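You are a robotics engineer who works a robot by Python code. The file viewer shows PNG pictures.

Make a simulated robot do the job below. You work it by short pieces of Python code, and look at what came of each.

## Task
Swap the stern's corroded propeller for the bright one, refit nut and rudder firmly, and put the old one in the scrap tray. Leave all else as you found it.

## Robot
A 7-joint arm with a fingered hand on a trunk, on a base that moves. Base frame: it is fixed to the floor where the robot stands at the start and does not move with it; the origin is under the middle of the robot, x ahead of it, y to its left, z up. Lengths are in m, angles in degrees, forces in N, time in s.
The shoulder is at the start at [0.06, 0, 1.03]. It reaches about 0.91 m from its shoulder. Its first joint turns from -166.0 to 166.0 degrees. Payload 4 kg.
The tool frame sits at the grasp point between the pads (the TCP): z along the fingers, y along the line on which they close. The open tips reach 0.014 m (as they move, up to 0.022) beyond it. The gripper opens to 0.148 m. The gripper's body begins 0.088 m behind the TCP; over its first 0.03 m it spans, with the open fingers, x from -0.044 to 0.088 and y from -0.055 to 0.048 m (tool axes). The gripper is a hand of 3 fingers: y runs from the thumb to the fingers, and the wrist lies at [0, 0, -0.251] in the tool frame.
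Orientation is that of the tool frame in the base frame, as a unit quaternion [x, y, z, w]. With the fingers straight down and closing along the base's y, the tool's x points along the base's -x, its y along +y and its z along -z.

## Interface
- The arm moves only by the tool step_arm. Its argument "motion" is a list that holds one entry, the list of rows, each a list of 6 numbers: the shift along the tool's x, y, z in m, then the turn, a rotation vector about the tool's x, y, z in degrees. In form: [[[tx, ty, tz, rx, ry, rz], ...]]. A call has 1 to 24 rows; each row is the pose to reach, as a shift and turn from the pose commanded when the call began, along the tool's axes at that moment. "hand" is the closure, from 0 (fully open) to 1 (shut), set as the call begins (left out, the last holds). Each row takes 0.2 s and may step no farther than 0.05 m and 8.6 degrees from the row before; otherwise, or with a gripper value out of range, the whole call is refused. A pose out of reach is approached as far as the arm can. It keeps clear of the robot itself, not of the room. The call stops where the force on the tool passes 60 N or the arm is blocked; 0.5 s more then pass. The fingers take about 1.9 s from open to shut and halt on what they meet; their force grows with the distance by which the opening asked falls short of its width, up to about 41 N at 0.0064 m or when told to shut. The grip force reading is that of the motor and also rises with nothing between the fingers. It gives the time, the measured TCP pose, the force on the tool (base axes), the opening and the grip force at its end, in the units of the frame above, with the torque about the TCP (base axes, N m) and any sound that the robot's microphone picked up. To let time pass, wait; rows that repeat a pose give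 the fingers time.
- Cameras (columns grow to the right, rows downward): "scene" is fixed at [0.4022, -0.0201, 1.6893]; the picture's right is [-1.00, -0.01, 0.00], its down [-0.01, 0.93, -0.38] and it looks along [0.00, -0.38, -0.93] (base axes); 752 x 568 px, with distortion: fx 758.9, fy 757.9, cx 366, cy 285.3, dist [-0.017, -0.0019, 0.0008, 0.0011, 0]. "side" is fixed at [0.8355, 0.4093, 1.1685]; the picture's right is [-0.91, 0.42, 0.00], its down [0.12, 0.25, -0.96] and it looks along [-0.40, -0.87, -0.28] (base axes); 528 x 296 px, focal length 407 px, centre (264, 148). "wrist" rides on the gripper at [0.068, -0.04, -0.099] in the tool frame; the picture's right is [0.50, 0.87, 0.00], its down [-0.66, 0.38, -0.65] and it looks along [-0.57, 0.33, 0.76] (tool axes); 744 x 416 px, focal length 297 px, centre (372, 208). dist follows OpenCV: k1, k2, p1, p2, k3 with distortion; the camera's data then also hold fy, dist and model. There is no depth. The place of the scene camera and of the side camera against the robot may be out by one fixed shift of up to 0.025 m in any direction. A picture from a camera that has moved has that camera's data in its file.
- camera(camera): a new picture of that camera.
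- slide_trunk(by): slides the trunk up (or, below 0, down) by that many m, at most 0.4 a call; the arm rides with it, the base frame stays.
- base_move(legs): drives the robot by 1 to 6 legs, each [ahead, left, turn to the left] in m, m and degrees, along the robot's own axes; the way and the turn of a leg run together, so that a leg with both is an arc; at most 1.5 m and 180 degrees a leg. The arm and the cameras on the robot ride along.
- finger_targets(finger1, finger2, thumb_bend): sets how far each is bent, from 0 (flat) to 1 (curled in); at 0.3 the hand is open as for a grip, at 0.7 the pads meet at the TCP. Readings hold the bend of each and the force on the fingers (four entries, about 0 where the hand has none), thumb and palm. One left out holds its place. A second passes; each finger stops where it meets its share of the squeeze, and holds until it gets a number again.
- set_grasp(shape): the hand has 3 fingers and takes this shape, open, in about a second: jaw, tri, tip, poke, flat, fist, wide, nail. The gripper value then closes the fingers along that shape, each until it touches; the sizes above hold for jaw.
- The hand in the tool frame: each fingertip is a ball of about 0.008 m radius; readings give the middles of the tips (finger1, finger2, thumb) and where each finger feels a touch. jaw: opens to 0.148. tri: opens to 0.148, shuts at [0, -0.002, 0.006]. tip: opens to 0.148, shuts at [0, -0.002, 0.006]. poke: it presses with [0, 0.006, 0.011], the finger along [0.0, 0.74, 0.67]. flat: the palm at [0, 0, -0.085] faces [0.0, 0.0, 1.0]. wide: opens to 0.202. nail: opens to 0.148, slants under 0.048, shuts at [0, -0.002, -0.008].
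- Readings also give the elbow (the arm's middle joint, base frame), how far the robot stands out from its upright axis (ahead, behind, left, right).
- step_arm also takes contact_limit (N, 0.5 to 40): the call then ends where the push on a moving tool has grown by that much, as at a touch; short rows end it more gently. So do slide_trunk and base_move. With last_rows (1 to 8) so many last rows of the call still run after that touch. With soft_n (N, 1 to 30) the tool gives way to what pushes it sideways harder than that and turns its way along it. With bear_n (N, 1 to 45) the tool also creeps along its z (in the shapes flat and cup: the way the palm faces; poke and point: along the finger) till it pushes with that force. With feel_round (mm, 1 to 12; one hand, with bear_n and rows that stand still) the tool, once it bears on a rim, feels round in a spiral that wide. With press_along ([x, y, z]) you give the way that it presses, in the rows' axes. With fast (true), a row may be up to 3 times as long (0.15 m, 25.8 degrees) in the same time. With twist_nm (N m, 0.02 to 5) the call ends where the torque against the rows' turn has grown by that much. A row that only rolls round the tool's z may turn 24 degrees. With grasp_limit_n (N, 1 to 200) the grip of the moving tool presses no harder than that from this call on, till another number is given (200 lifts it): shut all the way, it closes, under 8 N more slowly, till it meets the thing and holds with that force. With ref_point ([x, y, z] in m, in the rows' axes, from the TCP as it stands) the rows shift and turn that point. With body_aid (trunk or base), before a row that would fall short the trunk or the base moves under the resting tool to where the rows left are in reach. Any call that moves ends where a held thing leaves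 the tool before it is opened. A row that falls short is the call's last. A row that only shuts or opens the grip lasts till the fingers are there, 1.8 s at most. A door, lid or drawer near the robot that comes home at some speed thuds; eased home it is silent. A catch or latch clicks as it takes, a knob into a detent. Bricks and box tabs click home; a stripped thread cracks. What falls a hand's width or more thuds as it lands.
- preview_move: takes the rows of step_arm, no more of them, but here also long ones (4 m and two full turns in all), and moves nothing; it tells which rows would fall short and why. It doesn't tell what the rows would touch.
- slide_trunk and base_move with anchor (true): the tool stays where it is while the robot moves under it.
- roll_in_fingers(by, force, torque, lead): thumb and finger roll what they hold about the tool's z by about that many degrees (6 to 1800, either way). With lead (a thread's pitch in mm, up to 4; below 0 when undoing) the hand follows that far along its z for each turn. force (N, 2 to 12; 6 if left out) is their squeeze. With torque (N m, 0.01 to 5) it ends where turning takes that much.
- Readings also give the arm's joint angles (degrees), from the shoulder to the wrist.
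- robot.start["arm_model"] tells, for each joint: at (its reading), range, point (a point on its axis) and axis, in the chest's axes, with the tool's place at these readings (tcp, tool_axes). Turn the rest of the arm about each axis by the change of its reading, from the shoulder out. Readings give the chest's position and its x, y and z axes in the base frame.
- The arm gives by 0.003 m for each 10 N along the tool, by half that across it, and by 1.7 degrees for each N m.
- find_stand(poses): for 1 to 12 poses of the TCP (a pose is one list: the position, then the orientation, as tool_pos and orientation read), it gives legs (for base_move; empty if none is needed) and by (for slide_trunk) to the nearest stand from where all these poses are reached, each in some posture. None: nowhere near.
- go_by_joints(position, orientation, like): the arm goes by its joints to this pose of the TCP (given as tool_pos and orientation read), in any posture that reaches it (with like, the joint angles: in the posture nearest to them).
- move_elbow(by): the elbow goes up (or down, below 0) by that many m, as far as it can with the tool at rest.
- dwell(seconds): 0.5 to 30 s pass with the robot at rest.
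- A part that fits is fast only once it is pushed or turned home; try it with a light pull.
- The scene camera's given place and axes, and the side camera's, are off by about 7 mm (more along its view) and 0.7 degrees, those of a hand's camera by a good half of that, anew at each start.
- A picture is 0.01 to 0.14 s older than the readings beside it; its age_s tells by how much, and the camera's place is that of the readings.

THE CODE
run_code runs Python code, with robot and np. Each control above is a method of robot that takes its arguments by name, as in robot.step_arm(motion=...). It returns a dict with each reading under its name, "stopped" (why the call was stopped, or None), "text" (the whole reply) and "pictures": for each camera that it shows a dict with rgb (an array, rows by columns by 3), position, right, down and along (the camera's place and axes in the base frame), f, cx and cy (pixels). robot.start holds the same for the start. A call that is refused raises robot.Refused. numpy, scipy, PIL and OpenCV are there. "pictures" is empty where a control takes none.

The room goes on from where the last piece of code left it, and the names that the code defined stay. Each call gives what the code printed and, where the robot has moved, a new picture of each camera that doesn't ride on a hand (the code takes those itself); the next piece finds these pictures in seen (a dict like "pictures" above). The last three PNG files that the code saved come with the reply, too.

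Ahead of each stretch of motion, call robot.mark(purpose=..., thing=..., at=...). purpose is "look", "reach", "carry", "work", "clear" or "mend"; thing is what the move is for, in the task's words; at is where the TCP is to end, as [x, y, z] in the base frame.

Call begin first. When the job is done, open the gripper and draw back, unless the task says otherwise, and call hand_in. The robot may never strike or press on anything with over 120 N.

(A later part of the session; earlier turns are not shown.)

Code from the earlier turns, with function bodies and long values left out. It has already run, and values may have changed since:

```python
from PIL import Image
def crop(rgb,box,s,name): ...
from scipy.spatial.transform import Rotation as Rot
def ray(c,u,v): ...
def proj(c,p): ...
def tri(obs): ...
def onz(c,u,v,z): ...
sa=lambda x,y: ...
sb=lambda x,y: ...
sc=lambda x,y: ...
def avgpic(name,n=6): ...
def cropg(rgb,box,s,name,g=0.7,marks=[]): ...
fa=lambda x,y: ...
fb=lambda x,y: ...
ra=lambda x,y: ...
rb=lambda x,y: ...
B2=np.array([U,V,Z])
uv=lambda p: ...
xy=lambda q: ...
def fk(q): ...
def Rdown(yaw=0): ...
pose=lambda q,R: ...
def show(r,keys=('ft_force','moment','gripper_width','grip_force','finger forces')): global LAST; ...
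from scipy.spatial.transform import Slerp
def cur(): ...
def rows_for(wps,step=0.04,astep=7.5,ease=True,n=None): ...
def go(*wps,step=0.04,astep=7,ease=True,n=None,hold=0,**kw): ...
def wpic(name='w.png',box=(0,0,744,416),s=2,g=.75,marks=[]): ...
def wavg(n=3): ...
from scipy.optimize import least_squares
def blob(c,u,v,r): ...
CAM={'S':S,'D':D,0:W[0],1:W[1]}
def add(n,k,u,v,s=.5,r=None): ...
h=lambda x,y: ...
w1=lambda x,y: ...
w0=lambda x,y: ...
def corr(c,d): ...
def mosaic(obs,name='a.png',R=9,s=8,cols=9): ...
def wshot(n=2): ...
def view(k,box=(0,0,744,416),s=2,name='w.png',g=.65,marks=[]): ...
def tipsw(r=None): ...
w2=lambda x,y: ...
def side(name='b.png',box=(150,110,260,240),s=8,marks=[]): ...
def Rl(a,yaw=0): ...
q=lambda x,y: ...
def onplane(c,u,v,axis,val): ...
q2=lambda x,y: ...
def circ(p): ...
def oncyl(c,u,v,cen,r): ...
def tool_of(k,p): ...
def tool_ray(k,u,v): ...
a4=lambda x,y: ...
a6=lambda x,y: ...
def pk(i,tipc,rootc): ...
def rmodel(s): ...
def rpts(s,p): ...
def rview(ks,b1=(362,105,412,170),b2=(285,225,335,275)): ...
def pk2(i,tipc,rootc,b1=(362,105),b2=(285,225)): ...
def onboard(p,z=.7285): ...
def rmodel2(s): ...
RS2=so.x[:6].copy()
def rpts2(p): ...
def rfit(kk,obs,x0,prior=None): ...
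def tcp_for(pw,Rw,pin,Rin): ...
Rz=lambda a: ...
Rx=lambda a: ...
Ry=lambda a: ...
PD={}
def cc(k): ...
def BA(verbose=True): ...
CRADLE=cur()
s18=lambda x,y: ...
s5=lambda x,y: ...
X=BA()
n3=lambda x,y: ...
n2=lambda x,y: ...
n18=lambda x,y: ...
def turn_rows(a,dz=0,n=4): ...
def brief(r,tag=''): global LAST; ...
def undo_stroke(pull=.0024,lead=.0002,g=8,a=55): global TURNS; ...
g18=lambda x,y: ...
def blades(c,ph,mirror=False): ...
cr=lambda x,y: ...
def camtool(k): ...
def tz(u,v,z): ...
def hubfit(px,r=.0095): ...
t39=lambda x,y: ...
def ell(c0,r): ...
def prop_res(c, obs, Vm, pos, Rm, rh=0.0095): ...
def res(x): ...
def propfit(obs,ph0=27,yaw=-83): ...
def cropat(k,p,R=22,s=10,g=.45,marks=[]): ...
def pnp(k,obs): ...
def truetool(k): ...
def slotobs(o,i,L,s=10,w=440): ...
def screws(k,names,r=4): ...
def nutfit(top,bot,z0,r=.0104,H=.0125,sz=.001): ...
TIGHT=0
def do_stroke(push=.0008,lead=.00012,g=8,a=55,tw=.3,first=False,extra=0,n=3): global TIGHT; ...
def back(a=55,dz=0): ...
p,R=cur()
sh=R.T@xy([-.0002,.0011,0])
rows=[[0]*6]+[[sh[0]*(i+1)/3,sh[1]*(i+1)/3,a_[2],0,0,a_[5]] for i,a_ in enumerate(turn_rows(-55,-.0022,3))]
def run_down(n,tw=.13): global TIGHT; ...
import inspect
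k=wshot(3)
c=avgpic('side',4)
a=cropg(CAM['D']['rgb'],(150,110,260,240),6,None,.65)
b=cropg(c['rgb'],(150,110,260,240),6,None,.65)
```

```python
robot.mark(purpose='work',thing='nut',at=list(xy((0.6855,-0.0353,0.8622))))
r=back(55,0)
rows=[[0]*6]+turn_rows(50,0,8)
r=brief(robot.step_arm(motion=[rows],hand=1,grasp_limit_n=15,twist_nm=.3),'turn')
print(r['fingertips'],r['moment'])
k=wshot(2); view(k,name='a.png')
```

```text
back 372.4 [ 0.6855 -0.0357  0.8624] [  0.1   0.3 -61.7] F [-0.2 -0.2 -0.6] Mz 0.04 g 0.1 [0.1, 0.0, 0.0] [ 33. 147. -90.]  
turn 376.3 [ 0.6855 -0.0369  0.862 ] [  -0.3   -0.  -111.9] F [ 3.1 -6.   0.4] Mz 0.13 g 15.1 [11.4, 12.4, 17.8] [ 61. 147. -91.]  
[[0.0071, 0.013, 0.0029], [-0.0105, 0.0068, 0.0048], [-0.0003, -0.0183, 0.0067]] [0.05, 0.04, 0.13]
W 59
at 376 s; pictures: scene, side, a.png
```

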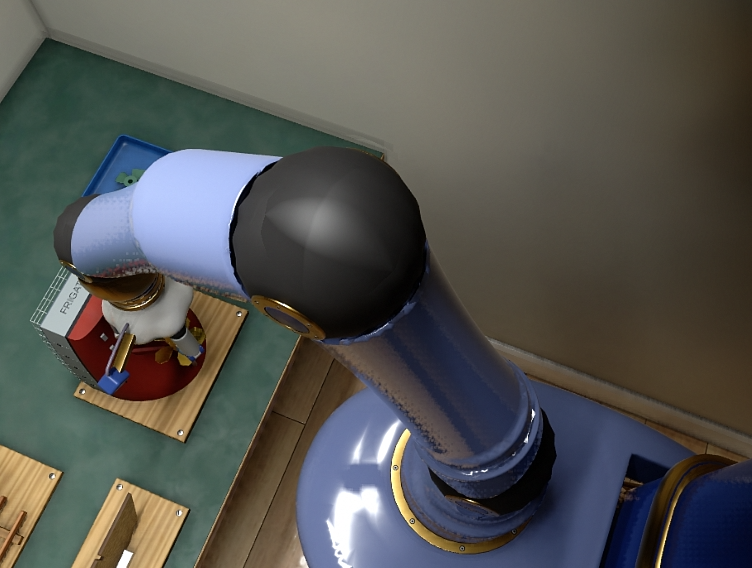

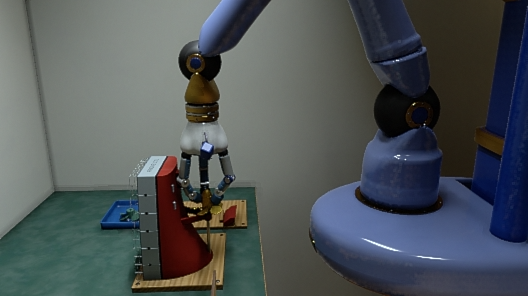

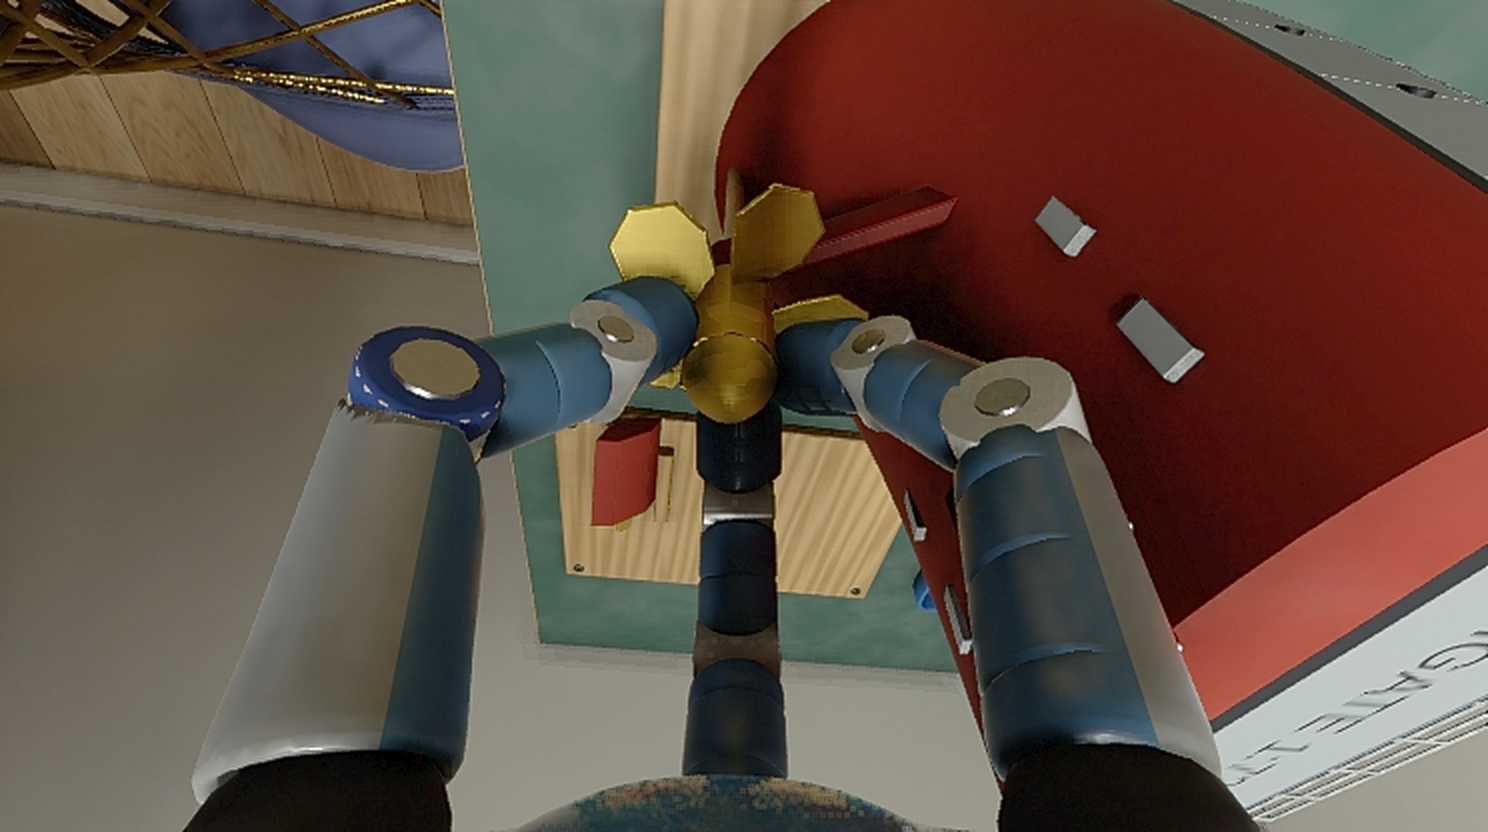

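```python
k=wshot(8)
ims=[view(kk,(330,120,405,225),9,None,g=.55) for kk in (58,k)]
Image.fromarray(np.hstack(ims)).save('a.png')
r=robot.camera(camera='side'); print(r['text'])
print([ (i,CAM[i]['tcp'][0].round(4)) for i in range(18,k+1)])
```

```text
W 60
taken
[(18, array([ 0.6849, -0.0333,  0.9112])), (19, array([ 0.6866, -0.0358,  0.8616])), (20, array([ 0.6714, -0.0517,  0.8614])), (21, array([ 0.6861, -0.0333,  0.8735])), (22, array([ 0.6864, -0.0332,  0.8584])), (23, array([ 0.6838, -0.0354,  0.8597])), (24, array([ 0.6847, -0.0357,  0.8615])), (25, array([ 0.6851, -0.0349,  0.8623])), (26, array([ 0.6853, -0.0348,  0.8632])), (27, array([ 0.687 , -0.0354,  0.8639])), (28, array([ 0.6852, -0.0361,  0.8646])), (29, array([ 0.6855, -0.0351,  0.8677])), (30, array([ 0.6861, -0.0352,  0.8869])), (31, array([ 0.7409, -0.2281,  0.7425])), (32, array([ 0.7406, -0.2278,  0.7434])), (33, array([ 0.6889, -0.0346,  0.8688])), (34, array([ 0.6832, -0.0334,  0.8564])), (35, array([ 0.6872, -0.0372,  0.8559])), (36, array([ 0.6858, -0.037 ,  0.8688])), (37, array([ 0.6871, -0.0377,  0.8964])), (38, array([ 0.8927, -0.2459,  0.7681])), (39, array([ 0.8942, -0.2431,  0.7478])), (40, array([ 0.6643, -0.2789,  0.7648])), (41, array([ 0.6631, -0.28  ,  0.7531])), (42, array([ 0.6632, -0.2793,  0.7537])), (43, array([ 0.6643, -0.2772,  0.7509])), (44, array([ 0.6656, -0.2778,  0.7574])), (45, array([ 0.6839, -0.0349,  0.8921])), (46, array([ 0.6858, -0.0343,  0.8717])), (47, array([ 0.6864, -0.0349,  0.8541])), (48, array([ 0.6856, -0.0359,  0.8545])), (49, array([ 0.685 , -0.0344,  0.8683])), (50, array([ 0.7406, -0.2276,  0.7673])), (51, array([ 0.7402, -0.2282,  0.7442])), (52, array([ 0.6869, -0.0352,  0.8855])), (53, array([ 0.685 , -0.0381,  0.8752])), (54, array([ 0.6846, -0.0363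,  0.8704])), (55, array([ 0.684 , -0.0357,  0.8677])), (56, array([ 0.6859, -0.0351,  0.8651])), (57, array([ 0.6853, -0.0356,  0.8625])), (58, array([ 0.6853, -0.0356,  0.8625])), (59, array([ 0.6855, -0.0369,  0.862 ])), (60, array([ 0.6855, -0.0369,  0.862 ]))]
at 376 s; pictures: a.png
```

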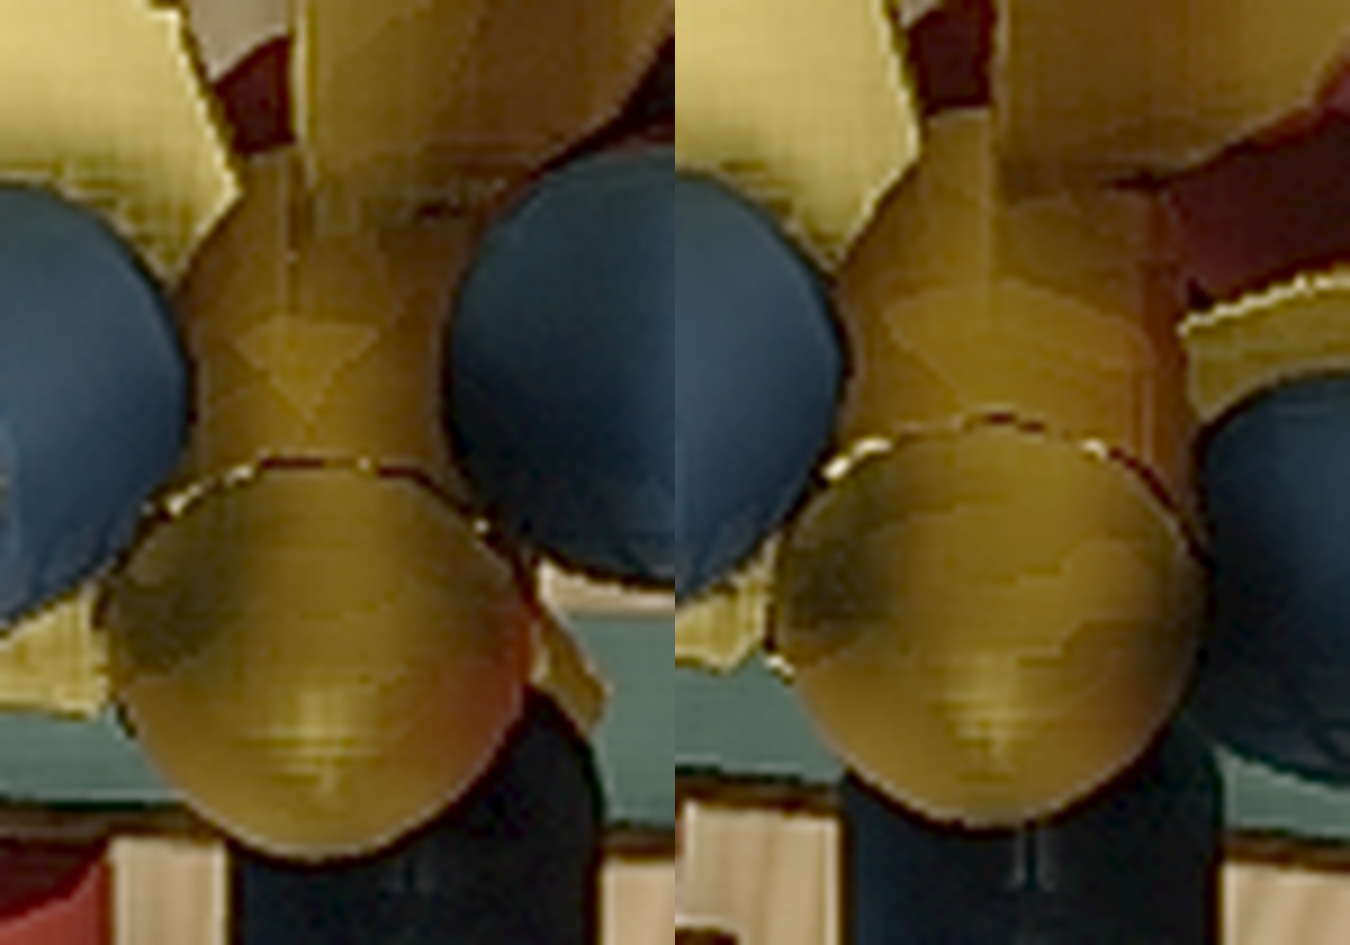

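```python
r=back(50,0)
print(r['moment'])
rows=[[0]*6]+turn_rows(50,0,7)
r=brief(robot.step_arm(motion=[rows],hand=1,grasp_limit_n=10,twist_nm=.2),'turn')
print(r['text'])
```

```text
back 378.8 [ 0.6856 -0.0353  0.8619] [ -0.    0.1 -61.8] F [ 0.4 -0.1  0. ] Mz 0.0 g 0.0 [0.0, 0.1, 0.0] [ 32. 151. -91.]  
[0.02, 0.0, 0.0]
turn 381.7 [ 0.6856 -0.0333  0.8624] [  -0.3    0.1 -111.8] F [ 2.3  1.1 -0.2] Mz 0.18 g 10.5 [8.6, 10.7, 9.3] [ 35. 141. -92.]  
time_s: 381.7
tool_pos: [0.6272, -0.279, 0.8624]
orientation: [0.917, 0.399, -0.002, -0.001]
ft_force: [2.5, 0.2, -0.2]
moment: [0.0, -0.02, 0.18]
gripper_width: 0.0168
grip_force: 10.5
shape: tip
bend: [0.67, 0.66, 0.65]
finger forces: [8.6, 10.7, 0.0, 0.0, 9.3, 0.0]
fingertips: [[0.012, 0.0084, 0.0062], [-0.0118, 0.0096, 0.0061], [-0.0005, -0.0176, 0.0061]]
touch: [[0.0068, 0.006, 0.0061], [-0.0091, 0.0066, 0.0059], [-0.0013, -0.0123, 0.0058]]
joint angles: [-3.4, 17.1, -7.1, 123.9, 3.2, 39.4, 15.2]
elbow: [0.4238, -0.1737, 1.338]
joints allow a turn about the tool's z of: [210.0, -250.0]
trunk travel left (down, up): [-0.464, 0.126]
robot x, y, heading: [0.2388, -0.1037, -21.7]
stands out: [0.476, 0.325, 0.318, 0.306]
chest position: [0.2411, -0.1053, 1.03]
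chest axes: [[0.9282, -0.3721, -0.0003], [0.3721, 0.9282, -0.0002], [0.0003, 0.0001, 1.0]]
at 382 s; pictures: scene, side
```

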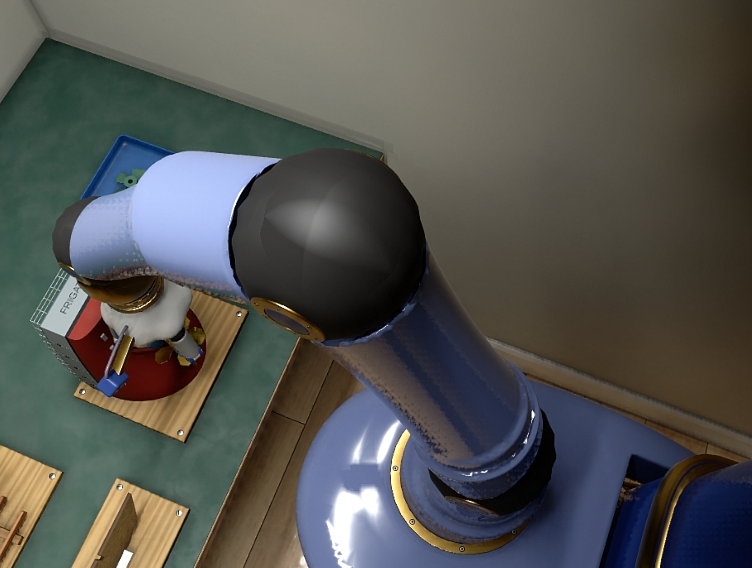

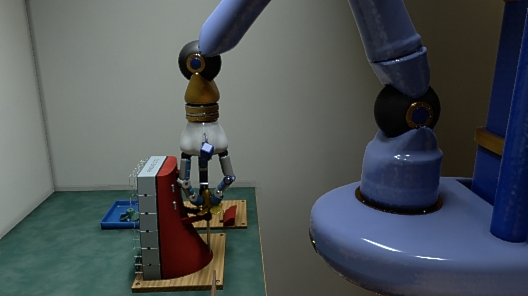

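```python
rows=turn_rows(8,0,3)
r=brief(robot.step_arm(motion=[rows],hand=1,grasp_limit_n=14,twist_nm=.15),'turn')
print(r['moment'],r['fingertips'])
```

```text
turn 382.7 [ 0.6886 -0.0359  0.862 ] [   0.1    0.  -119.6] F [2.8 2.5 0.2] Mz 0.22 g 13.6 [12.6, 15.2, 13.8] [ 27. 143. -92.]  
[0.02, -0.02, 0.22] [[0.0127, 0.0066, 0.0046], [-0.0117, 0.0089, 0.0047], [-0.0005, -0.0176, 0.0061]]
at 383 s; pictures: scene, side
```

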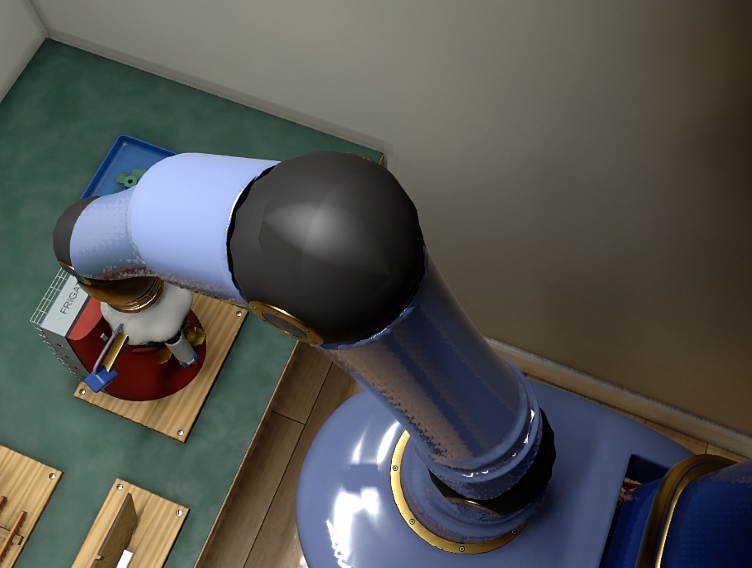

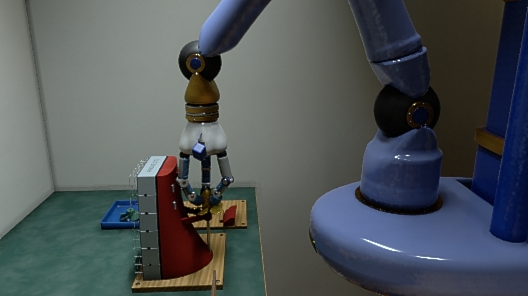

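```python
view(17,name='a.png')
print(RS2, rmodel2(RS2))
print(CRADLE)
for kk in (13,14,15,16,17,40,44,50): print(kk,CAM[kk]['tcp'][0].round(4), (B2@Rot.from_matrix(CAM[kk]['tcp'][1]@Rdown().T).as_rotvec(degrees=True)).round(1))
view(40,name='b.png')
view(16,name='c.png')
```

```text
[ 0.0635  0.019   0.0058 -0.0089  0.0098  0.0017] [[ 0.      0.     -0.019 ]
 [ 0.     -0.0058 -0.0089]
 [ 0.     -0.0058  0.0098]
 [ 0.      0.      0.019 ]
 [ 0.      0.0058  0.0098]
 [ 0.      0.0058 -0.0089]
 [ 0.0635  0.      0.0207]
 [ 0.0635 -0.0058  0.0107]]
(array([ 0.6615, -0.187 ,  0.7517]), array([[ 0.3389,  0.9367,  0.0883],
       [ 0.9408, -0.3377, -0.0283],
       [ 0.0033,  0.0927, -0.9957]]))
13 [ 0.6496 -0.1808  0.7517] [ 7.7 -0.2  2.7]
14 [ 0.6496 -0.1798  0.7508] [ 7.8 -0.3  2.7]
15 [ 0.66   -0.1839  0.7651] [  4.5  -3.9 -87.1]
16 [ 0.6615 -0.187   0.7517] [  4.4  -4.  -88.5]
17 [ 0.6615 -0.187   0.7516] [  4.4  -4.  -88.5]
40 [ 0.6643 -0.2789  0.7648] [  0.1   0.1 -82.9]
44 [ 0.6656 -0.2778  0.7574] [  0.   -0.1 -83.3]
50 [ 0.7406 -0.2276  0.7673] [ -0.1  -0.  -62. ]
at 383 s; pictures: a.png, b.png, c.png
```

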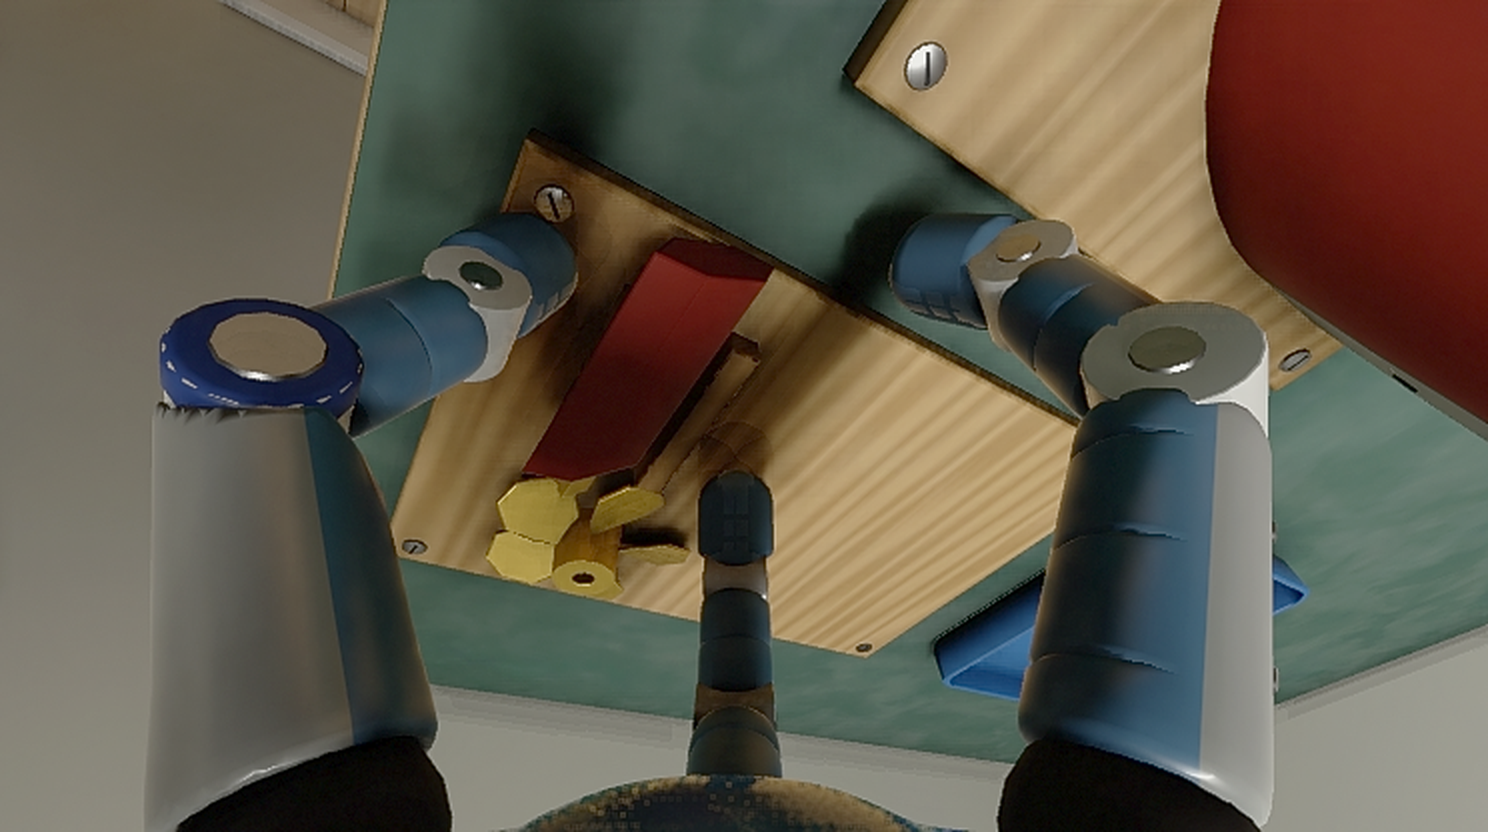

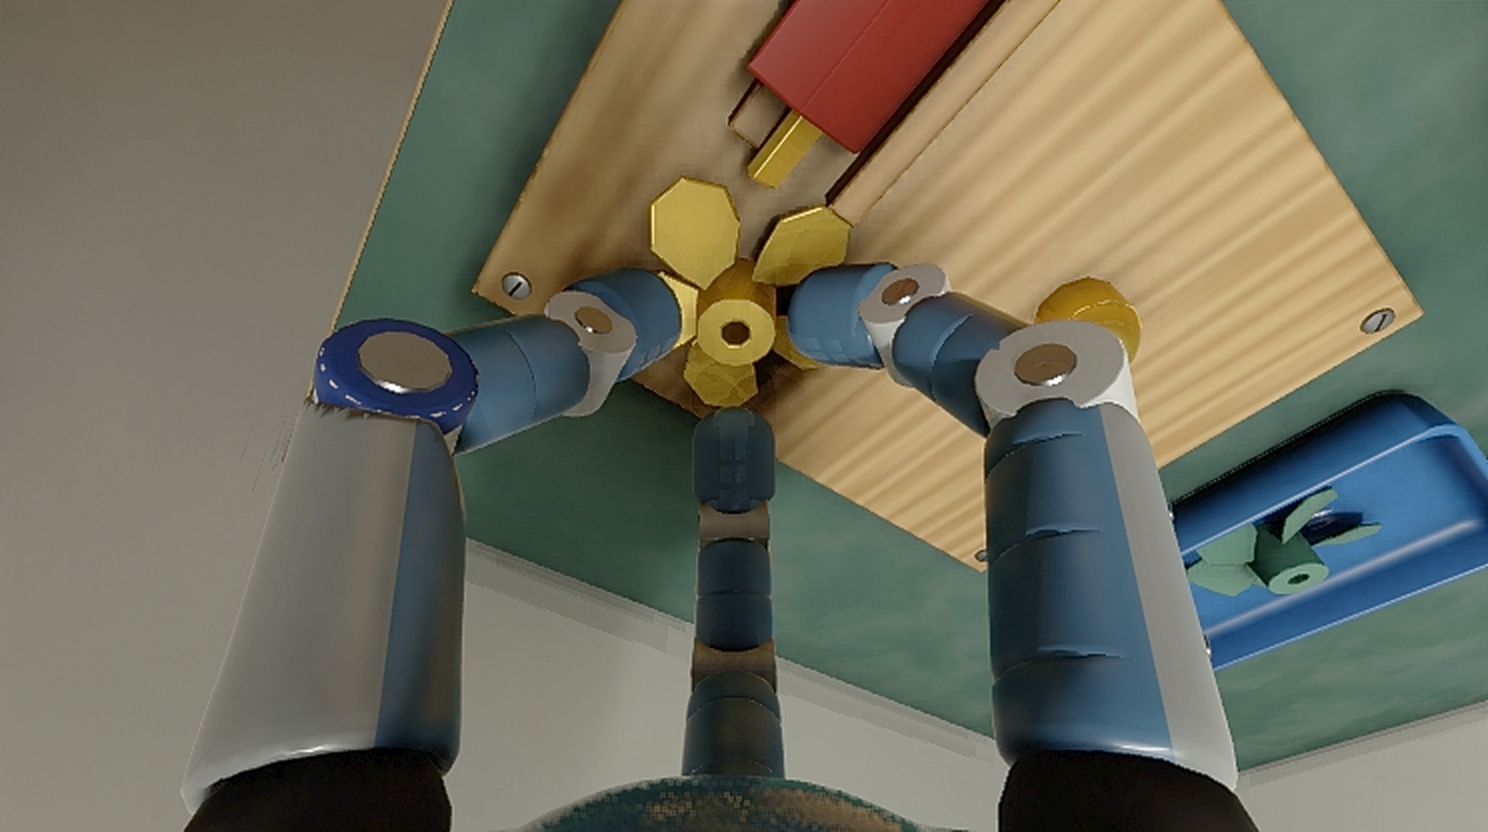

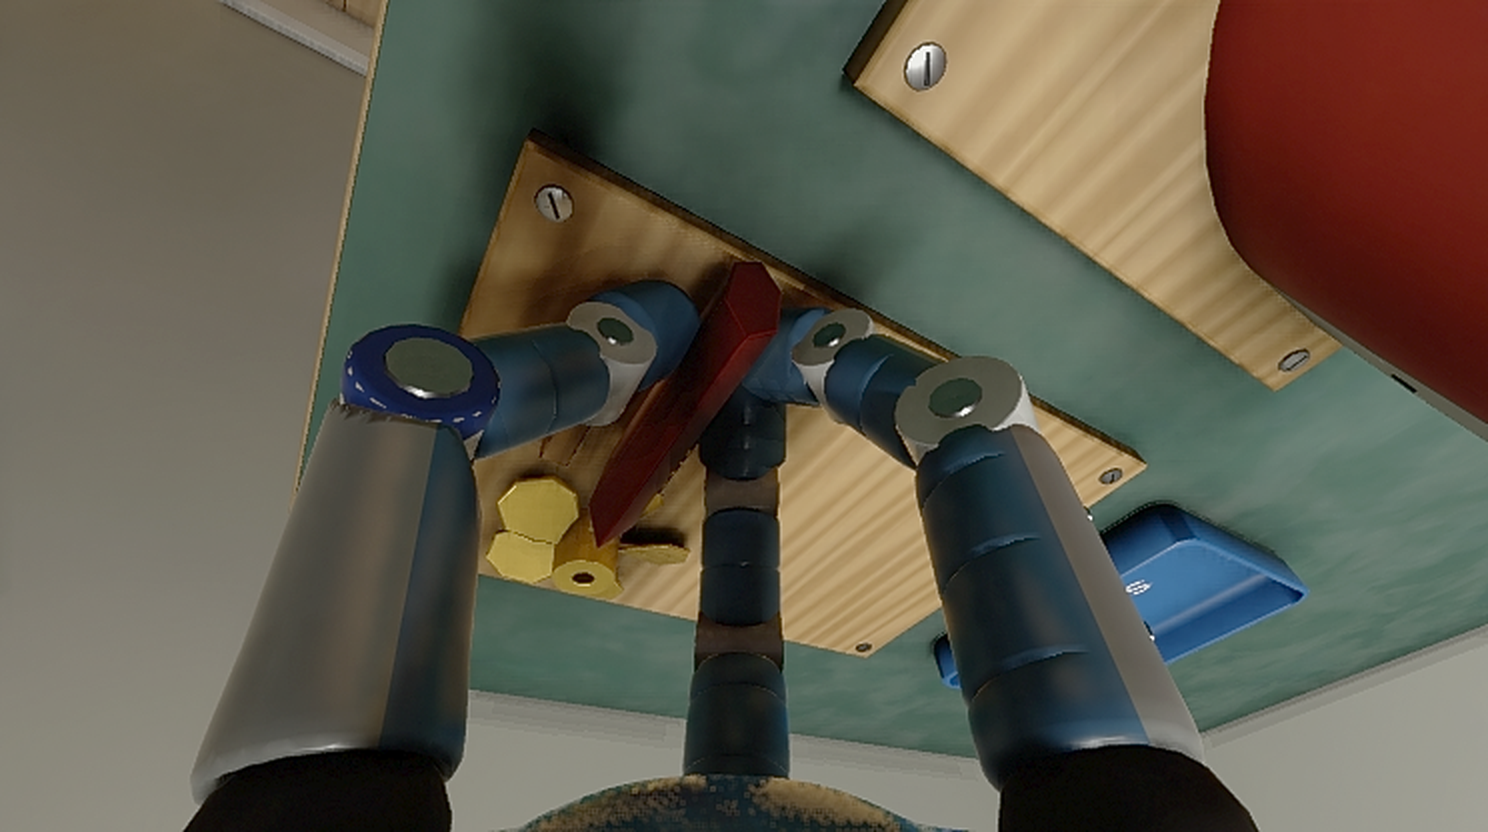

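```python
view(17,(250,105,400,255),7,'a.png',g=.45)
view(40,(340,0,510,120),7,'b.png',g=.55)
```

```text
at 383 s; pictures: a.png, b.png
```

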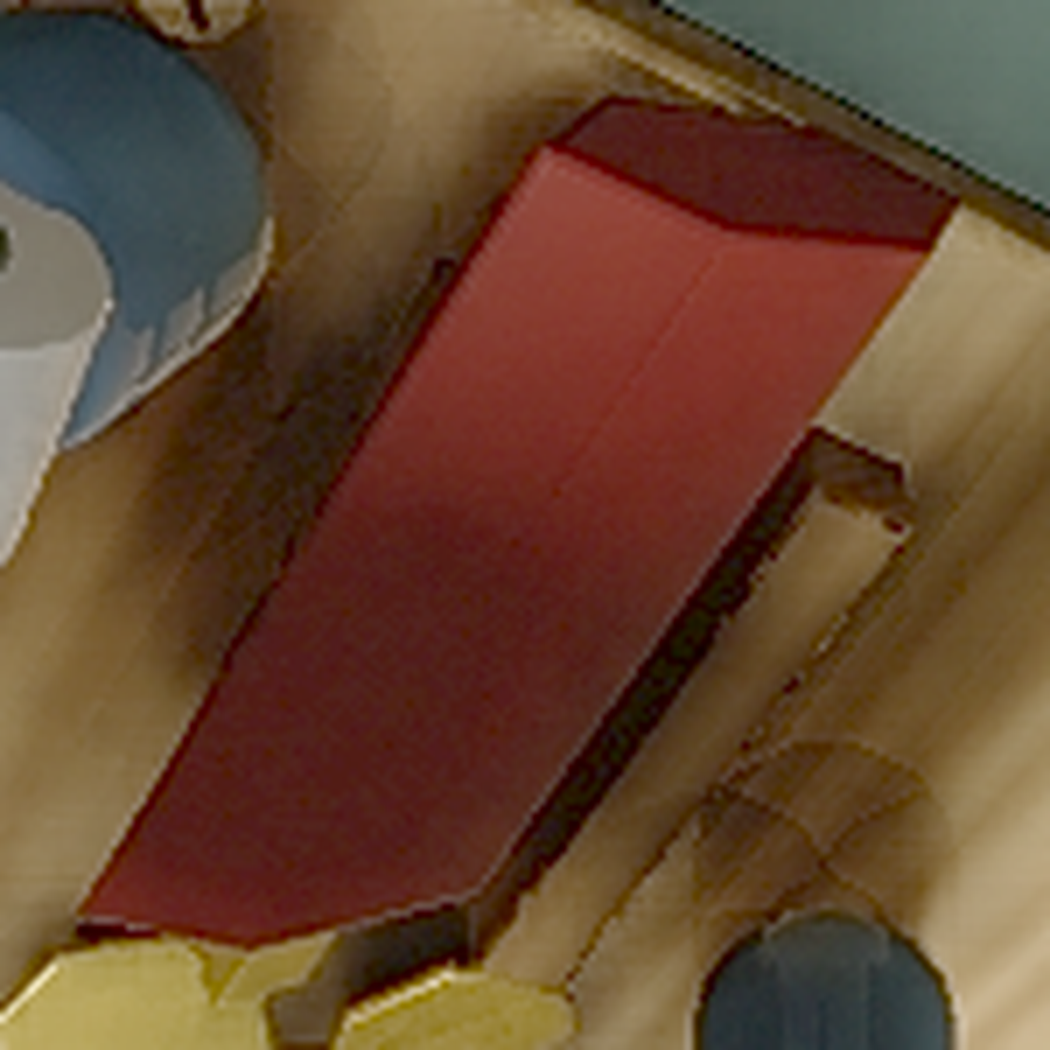

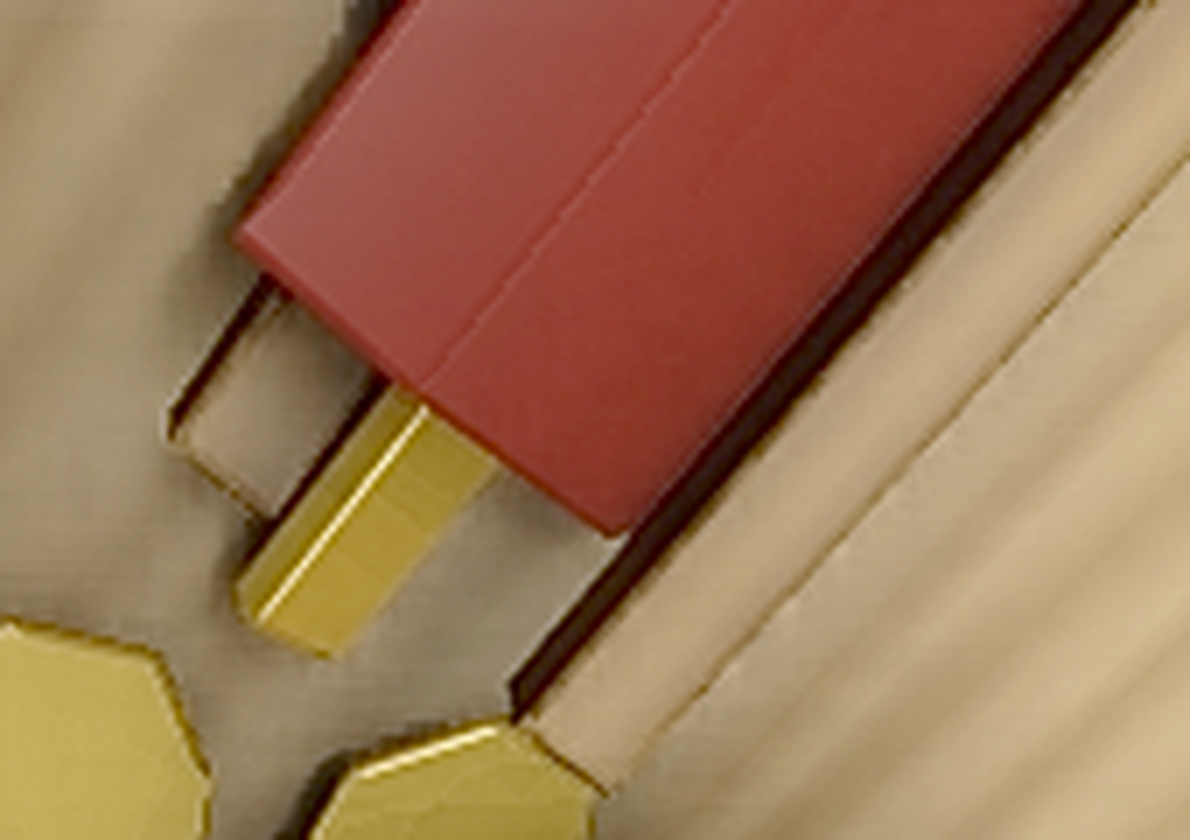

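```python
c7=lambda o,x,y:np.array([o[0]+x/7-.5,o[1]+y/7-.5])
def rpt(name,g):
    L,C,T,lo,up,ex=RS2
    return {'tb':(0,0,-C),'tl-':(0,-T,lo),'tu-':(0,-T,up),'tt':(0,0,C),'tu+':(0,T,up),'tl+':(0,T,lo),
     'rt':(L,0,C+ex),'ru+':(L,T,up+ex/2),'rl+':(L,T,lo-ex/2),'ru-':(L,-T,up+ex/2),'rb':(L,0,-C-ex),
     'gu-':(L+g[0],-g[1],g[2]),'gu+':(L+g[0],g[1],g[2]),'gl+':(L+g[0],g[1],g[3]),'gl-':(L+g[0],-g[1],g[3])}[name]
o17={'tt':(545,150),'tu+':(730,230),'tl+':(930,247),'tb':(962,200),'tl-':(800,128),'tu-':(612,98),'rt':(80,915),'ru+':(250,948),'rl+':(465,900)}
o40={'rt':(238,238),'ru+':(418,390),'rl+':(612,537),'gu-':(236,598),'gu+':(256,622),'gl+':(330,660)}
R0=Rz(-90)@Rx(50) if True else None
def res(p):
    Rm=Rot.from_rotvec(p[3:6]).as_matrix()@R0;g=p[6:10]
    o=[(proj(cc(17),xy(p[:3]+Rm@rpt(n,g)))-c7((250,105),*q))/.4 for n,q in o17.items()]
    o+=[(proj(cc(40),xy(p[:3]+p[10:13]+Rm@rpt(n,g)))-c7((340,0),*q))/.4 for n,q in o40.items()]
    o+=[p[10:13]/.001,(g-[.016,.0017,.0035,-.0035])/[.003,.001,.002,.002]]
    return np.concatenate(o)
print(Rx(50).round(2),17 in PD,40 in PD)
s_=least_squares(res,[.649,-.170,.738,0,0,0,.016,.0017,.0035,-.0035,0,0,0],x_scale=.001)
p=s_.x;Rm=Rot.from_rotvec(p[3:6]).as_matrix()@R0
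print(p.round(4),s_.fun.round(1));print(Rm.round(3))
for n in ['tb','tl-','tu-','tt','tu+','tl+','rt','rb','gu+','gl+']: print(n,(p[:3]+Rm@rpt(n,p[6:10])).round(4))
RG=(p[:3].copy(),Rm.copy(),p[6:10].copy())
for kk,o,q in ((17,(250,105),(820,488)),(17,(250,105),(908,535)),(40,(340,0),(515,720)),(40,(340,0),(608,795)),(40,(340,0),(175,440)),(40,(340,0),(265,522))):
    print(kk,uv(onz(cc(kk),*c7(o,*q),.7334)))
```

```text
[[ 1.    0.    0.  ]
 [ 0.    0.64 -0.77]
 [ 0.    0.77  0.64]] True False
[ 0.6502 -0.1687  0.7373 -0.0294 -0.0393 -0.0272  0.0154  0.0011  0.004
 -0.0035 -0.0013 -0.0014  0.0018] [ 0.5 -1.2 -1.2  0.9 -1.8  1.5 -1.3  0.2  4.7  0.  -1.8 -1.4  0.1  0.6
 -0.3  1.5  1.3 -1.7  1.6 -1.1  0.6  1.5 -2.3 -0.7  0.2 -0.2 -0.1 -0.
 -0.2  0.3 -1.3 -1.4  1.8 -0.2 -0.6  0.3  0. ]
[[-0.028  0.612 -0.79 ]
 [-0.999  0.006  0.04 ]
 [ 0.029  0.791  0.612]]
tb [ 0.6652 -0.1695  0.7257]
tl- [ 0.6537 -0.1691  0.7272]
tu- [ 0.6389 -0.1684  0.7387]
tt [ 0.6353 -0.168   0.7489]
tu+ [ 0.6461 -0.1683  0.7479]
tl+ [ 0.6609 -0.169   0.7364]
rt [ 0.6321 -0.2313  0.7518]
rb [ 0.6648 -0.233   0.7265]
gu+ [ 0.6455 -0.2474  0.7429]
gl+ [ 0.6515 -0.2476  0.7383]
17 [ 0.6657 -0.1891  0.7334]
17 [ 0.6733 -0.1897  0.7334]
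40 [ 0.6637 -0.2465  0.7334]
40 [ 0.672  -0.2465  0.7334]
40 [ 0.6365 -0.2463  0.7334]
40 [ 0.6435 -0.2467  0.7334]
at 383 s; pictures: none, as the robot has not moved
```

```python
robot.mark(purpose='clear',thing='nut',at=list(xy((0.684,-0.036,0.902))))
p,R=cur()
rows=[[0]*6]+rows_for([((0.6855,-0.0355,0.878),Rdown(-108)),((0.684,-0.037,0.902),Rdown(-96))],step=.012,n=5)
r=show(robot.step_arm(motion=[rows],hand=0.80))
if not r['stopped']:
    robot.mark(purpose='reach',thing='rudder',at=list(xy((0.660,-0.1965,0.7485))))
    r=go(((0.670,-0.09,0.900),Rdown(-90)),((0.661,-0.16,0.86),Rdown(-90)),((0.660,-0.1965,0.80),Rdown(-90)),((0.660,-0.1965,0.775),Rdown(-90)),hand=0.55,step=.03)
    print(r['fingertips'])
    k=wshot(3);view(k,name='a.png',marks=[RG[0]+RG[1]@rpt(n,RG[2]) for n in ['tb','tl-','tu-','tt','tu+','tl+','rt','rb','gu+','gl+']]+[X[n] for n in ('snf','pnf','pff','pnb','pfb','sff') if n in X])
```

```text
t 385.6 uvz [ 0.6815 -0.0367  0.902 ] rot [ -0.1   0.4 -96.3] F [-0.3 -0.6  0. ] M [ 0.02  0.02 -0.02] w 0.0291 g 0.1 [0.0, 0.0, 0.1, 0.1, 0.0, 0.0] stop: None
t 388.0 uvz [ 0.6603 -0.197   0.7754] rot [ -0.1  -0.1 -90. ] F [-0.  -0.5 -0.7] M [ 0.    0.   -0.01] w 0.0657 g 0.2 [0.0, 0.1, 0.0, 0.0, 0.0, 0.1] stop: None
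[[0.0362, 0.0205, 0.0065], [-0.0362, 0.0197, 0.0057], [0.0002, -0.0417, 0.0066]]
W 61
at 388 s; pictures: scene, side, a.png
```

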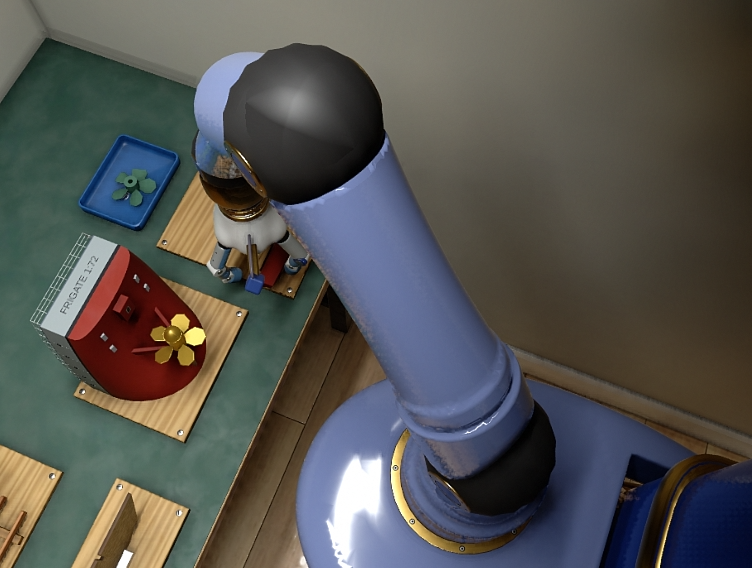

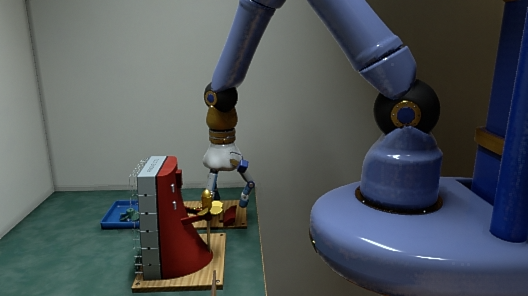

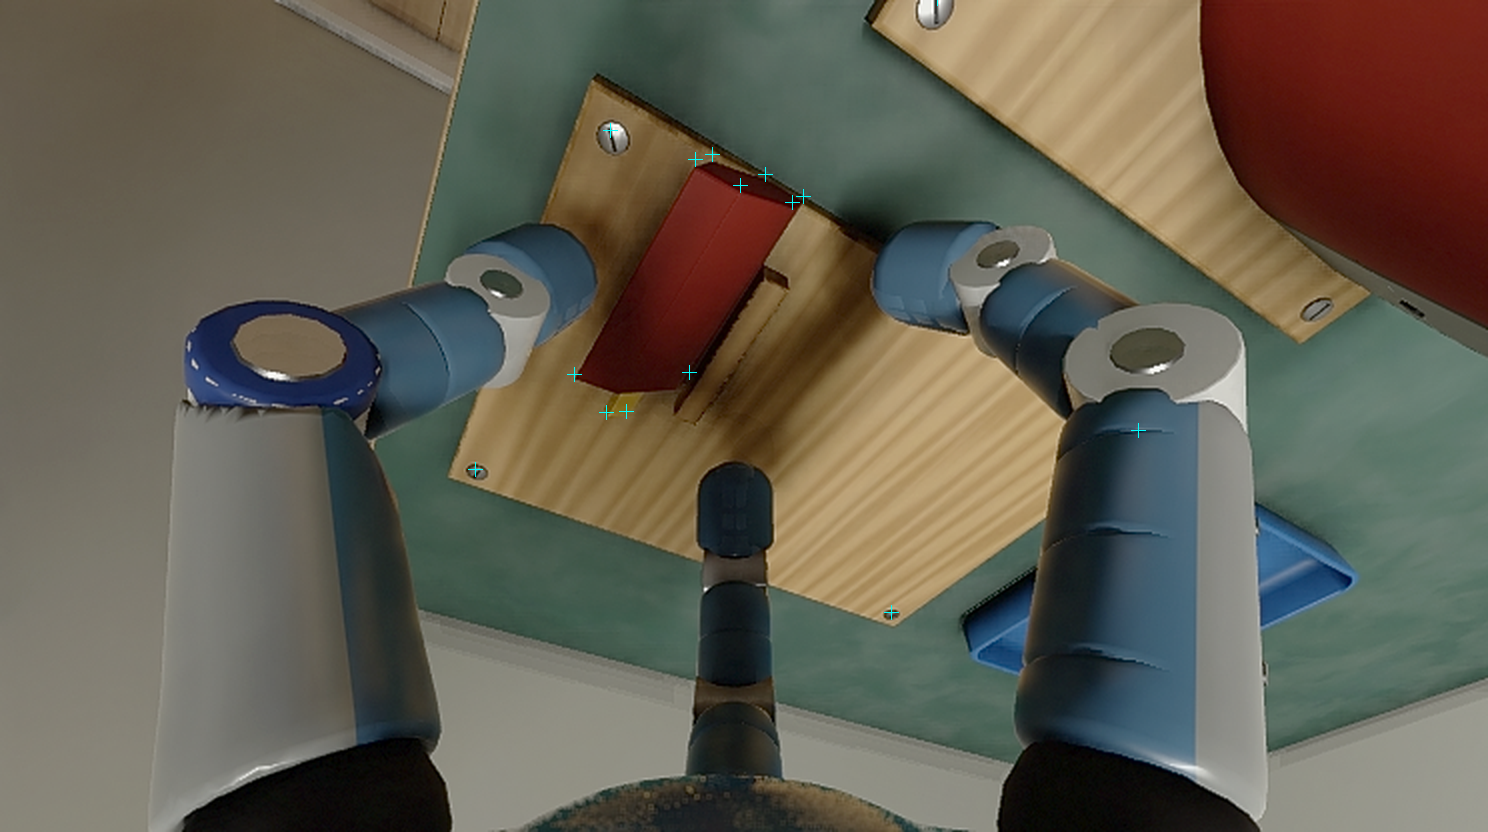

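```python
print({n:X[n].round(4) for n in X})
for n in X: print(n,(proj(cc(61),xy(X[n]))*2).round(0),end='; ')
ims=[cropat(61,X[n],R=14,s=10,g=.7) for n in ('pnf','pff','pfb')]
Image.fromarray(np.hstack([i[0] for i in ims])).save('a.png');print([i[1] for i in ims])
```

```text
{'fr': array([0.7905, 0.1597, 0.7261]), 'fr2': array([0.9034, 0.1589, 0.726 ]), 'k+i': array([ 0.7416, -0.0247,  0.912 ]), 'k+o': array([ 0.7317, -0.0247,  0.9116]), 'k-b': array([ 0.7324, -0.0446,  0.882 ]), 'k-i': array([ 0.7416, -0.0451,  0.9119]), 'k-o': array([ 0.7319, -0.0448,  0.9114]), 'kb': array([0.7042, 0.1397, 0.7301]), 'kf': array([0.622 , 0.1395, 0.73  ]), 'newtop': array([ 0.6643, -0.2782,  0.7449]), 'pfb': array([ 0.8095, -0.3111,  0.726 ]), 'pff': array([ 0.6171, -0.3109,  0.7262]), 'pnb': array([ 0.8094, -0.1788,  0.7262]), 'pnf': array([ 0.6169, -0.179 ,  0.7266]), 'r_rt': array([ 0.7311, -0.035 ,  0.9172]), 'r_t+u': array([ 0.6677, -0.029 ,  0.905 ]), 'r_t-u': array([ 0.6679, -0.0409,  0.9054]), 'r_tb': array([ 0.6675, -0.0363,  0.8793]), 'r_tt': array([ 0.6677, -0.0348,  0.9148]), 'sfb': array([ 0.8082, -0.1206,  0.7297]), 'sff': array([ 0.665 , -0.1209,  0.7304]), 'sl+b': array([ 0.7317, -0.032 ,  0.8917]), 'sl+t': array([ 0.7319, -0.032 ,  0.9024]), 'sl-b': array([ 0.7317, -0.0377,  0.8914]), 'sl-t': array([ 0.7318, -0.0377,  0.9023]), 'snb': array([0.8068, 0.0513, 0.7311]), 'snf': array([0.6651, 0.0514, 0.73  ])}
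fr [ 23656. -17509.]; fr2 [ 5804. -1977.]; k+i [-1240.   434.]; k+o [-1019.   482.]; k-b [-4571.   857.]; k-i [-1732.   211.]; k-o [-1400.   293.]; kb [-8696. 11649.]; kf [-1231.  4495.]; newtop [623. 499.]; pfb [891. 611.]; pff [474. 468.]; pnb [1137.  429.]; pnf [610. 129.]; r_rt [-1000.   356.]; r_t+u [-91. 709.]; r_t-u [-125.  657.]; r_tb [-531. 1068.]; r_tt [-13. 600.]; sfb [1320.  303.]; sff [936.  -4.]; sl+b [-2074.   685.]; sl+t [-1481.   518.]; sl-b [-2384.   640.]; sl-t [-1638.   465.]; snb [2846. -810.]; snf [ 3842. -4496.]; [(290, 50), (223, 220), (431, 291)]
at 388 s; pictures: a.png
```

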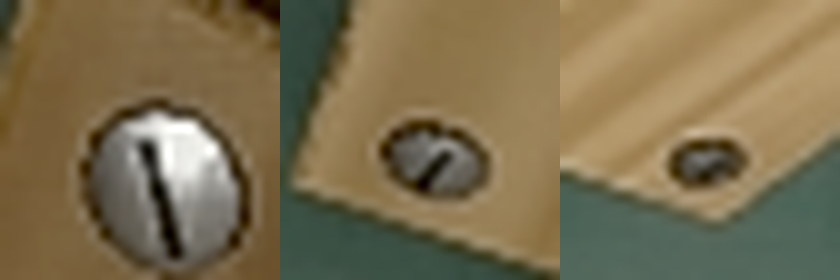

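```python
pnp(61,{'pnf':(306.2,68.2),'pff':(238,235.5),'pfb':(445.3,306.7),'sfb':(658.5,153.5),'sff':(467,4)})
t,Rt=truetool(61)
def rel_rows(t,Rt,wps,n):
    # waypoints (uvz, R base) from the true pose t,Rt -> rows
    Ps=[t]+[np.array(w[0],float) for w in wps];Rs=[Rt]+[w[1] for w in wps]
    L=[max(np.linalg.norm(Ps[i+1]-Ps[i])/.02,np.degrees(Rot.from_matrix(Rs[i].T@Rs[i+1]).magnitude())/7,1e-6) for i in range(len(wps))]
    s=np.concatenate([[0],np.cumsum(L)]);sl=Slerp(s,Rot.from_matrix(Rs));rows=[]
    for x in np.clip(np.arange(1,n+1)/n*s[-1],0,s[-1]):
        p=np.array([np.interp(x,s,[q[j] for q in Ps]) for j in range(3)])
        rows.append([float(a) for a in list(Rt.T@xy(p-t))+list((Rot.from_matrix(Rt).inv()*sl(x)).as_rotvec(degrees=True))])
    return rows
tgt=np.array([0.6605,-0.1965,0.7485])
rows=rel_rows(t,Rt,[(tgt,Rt)],4);print(np.round(rows[-1],4))
r=show(robot.step_arm(motion=[rows],contact_limit=4))
k=wshot(3);view(k,name='a.png')
```

```text
pnp 61 [-0.  -0.8 -1.3] [ 0.07 -0.05  0.01] res 2.3 tcp [ 0.6597 -0.1948  0.7769] read [ 0.6603 -0.197   0.7754]
[-0.0017  0.0008  0.0284  0.      0.      0.    ]
t 389.6 uvz [ 0.6597 -0.1965  0.7477] rot [ -0.1  -0.3 -89.9] F [-0.1 -0.4  0.3] M [-0.01  0.03  0.  ] w 0.0657 g 0.0 [0.1, 0.0, 0.0, 0.0, 0.1, 0.1] stop: None
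W 62
at 390 s; pictures: scene, side, a.png
```

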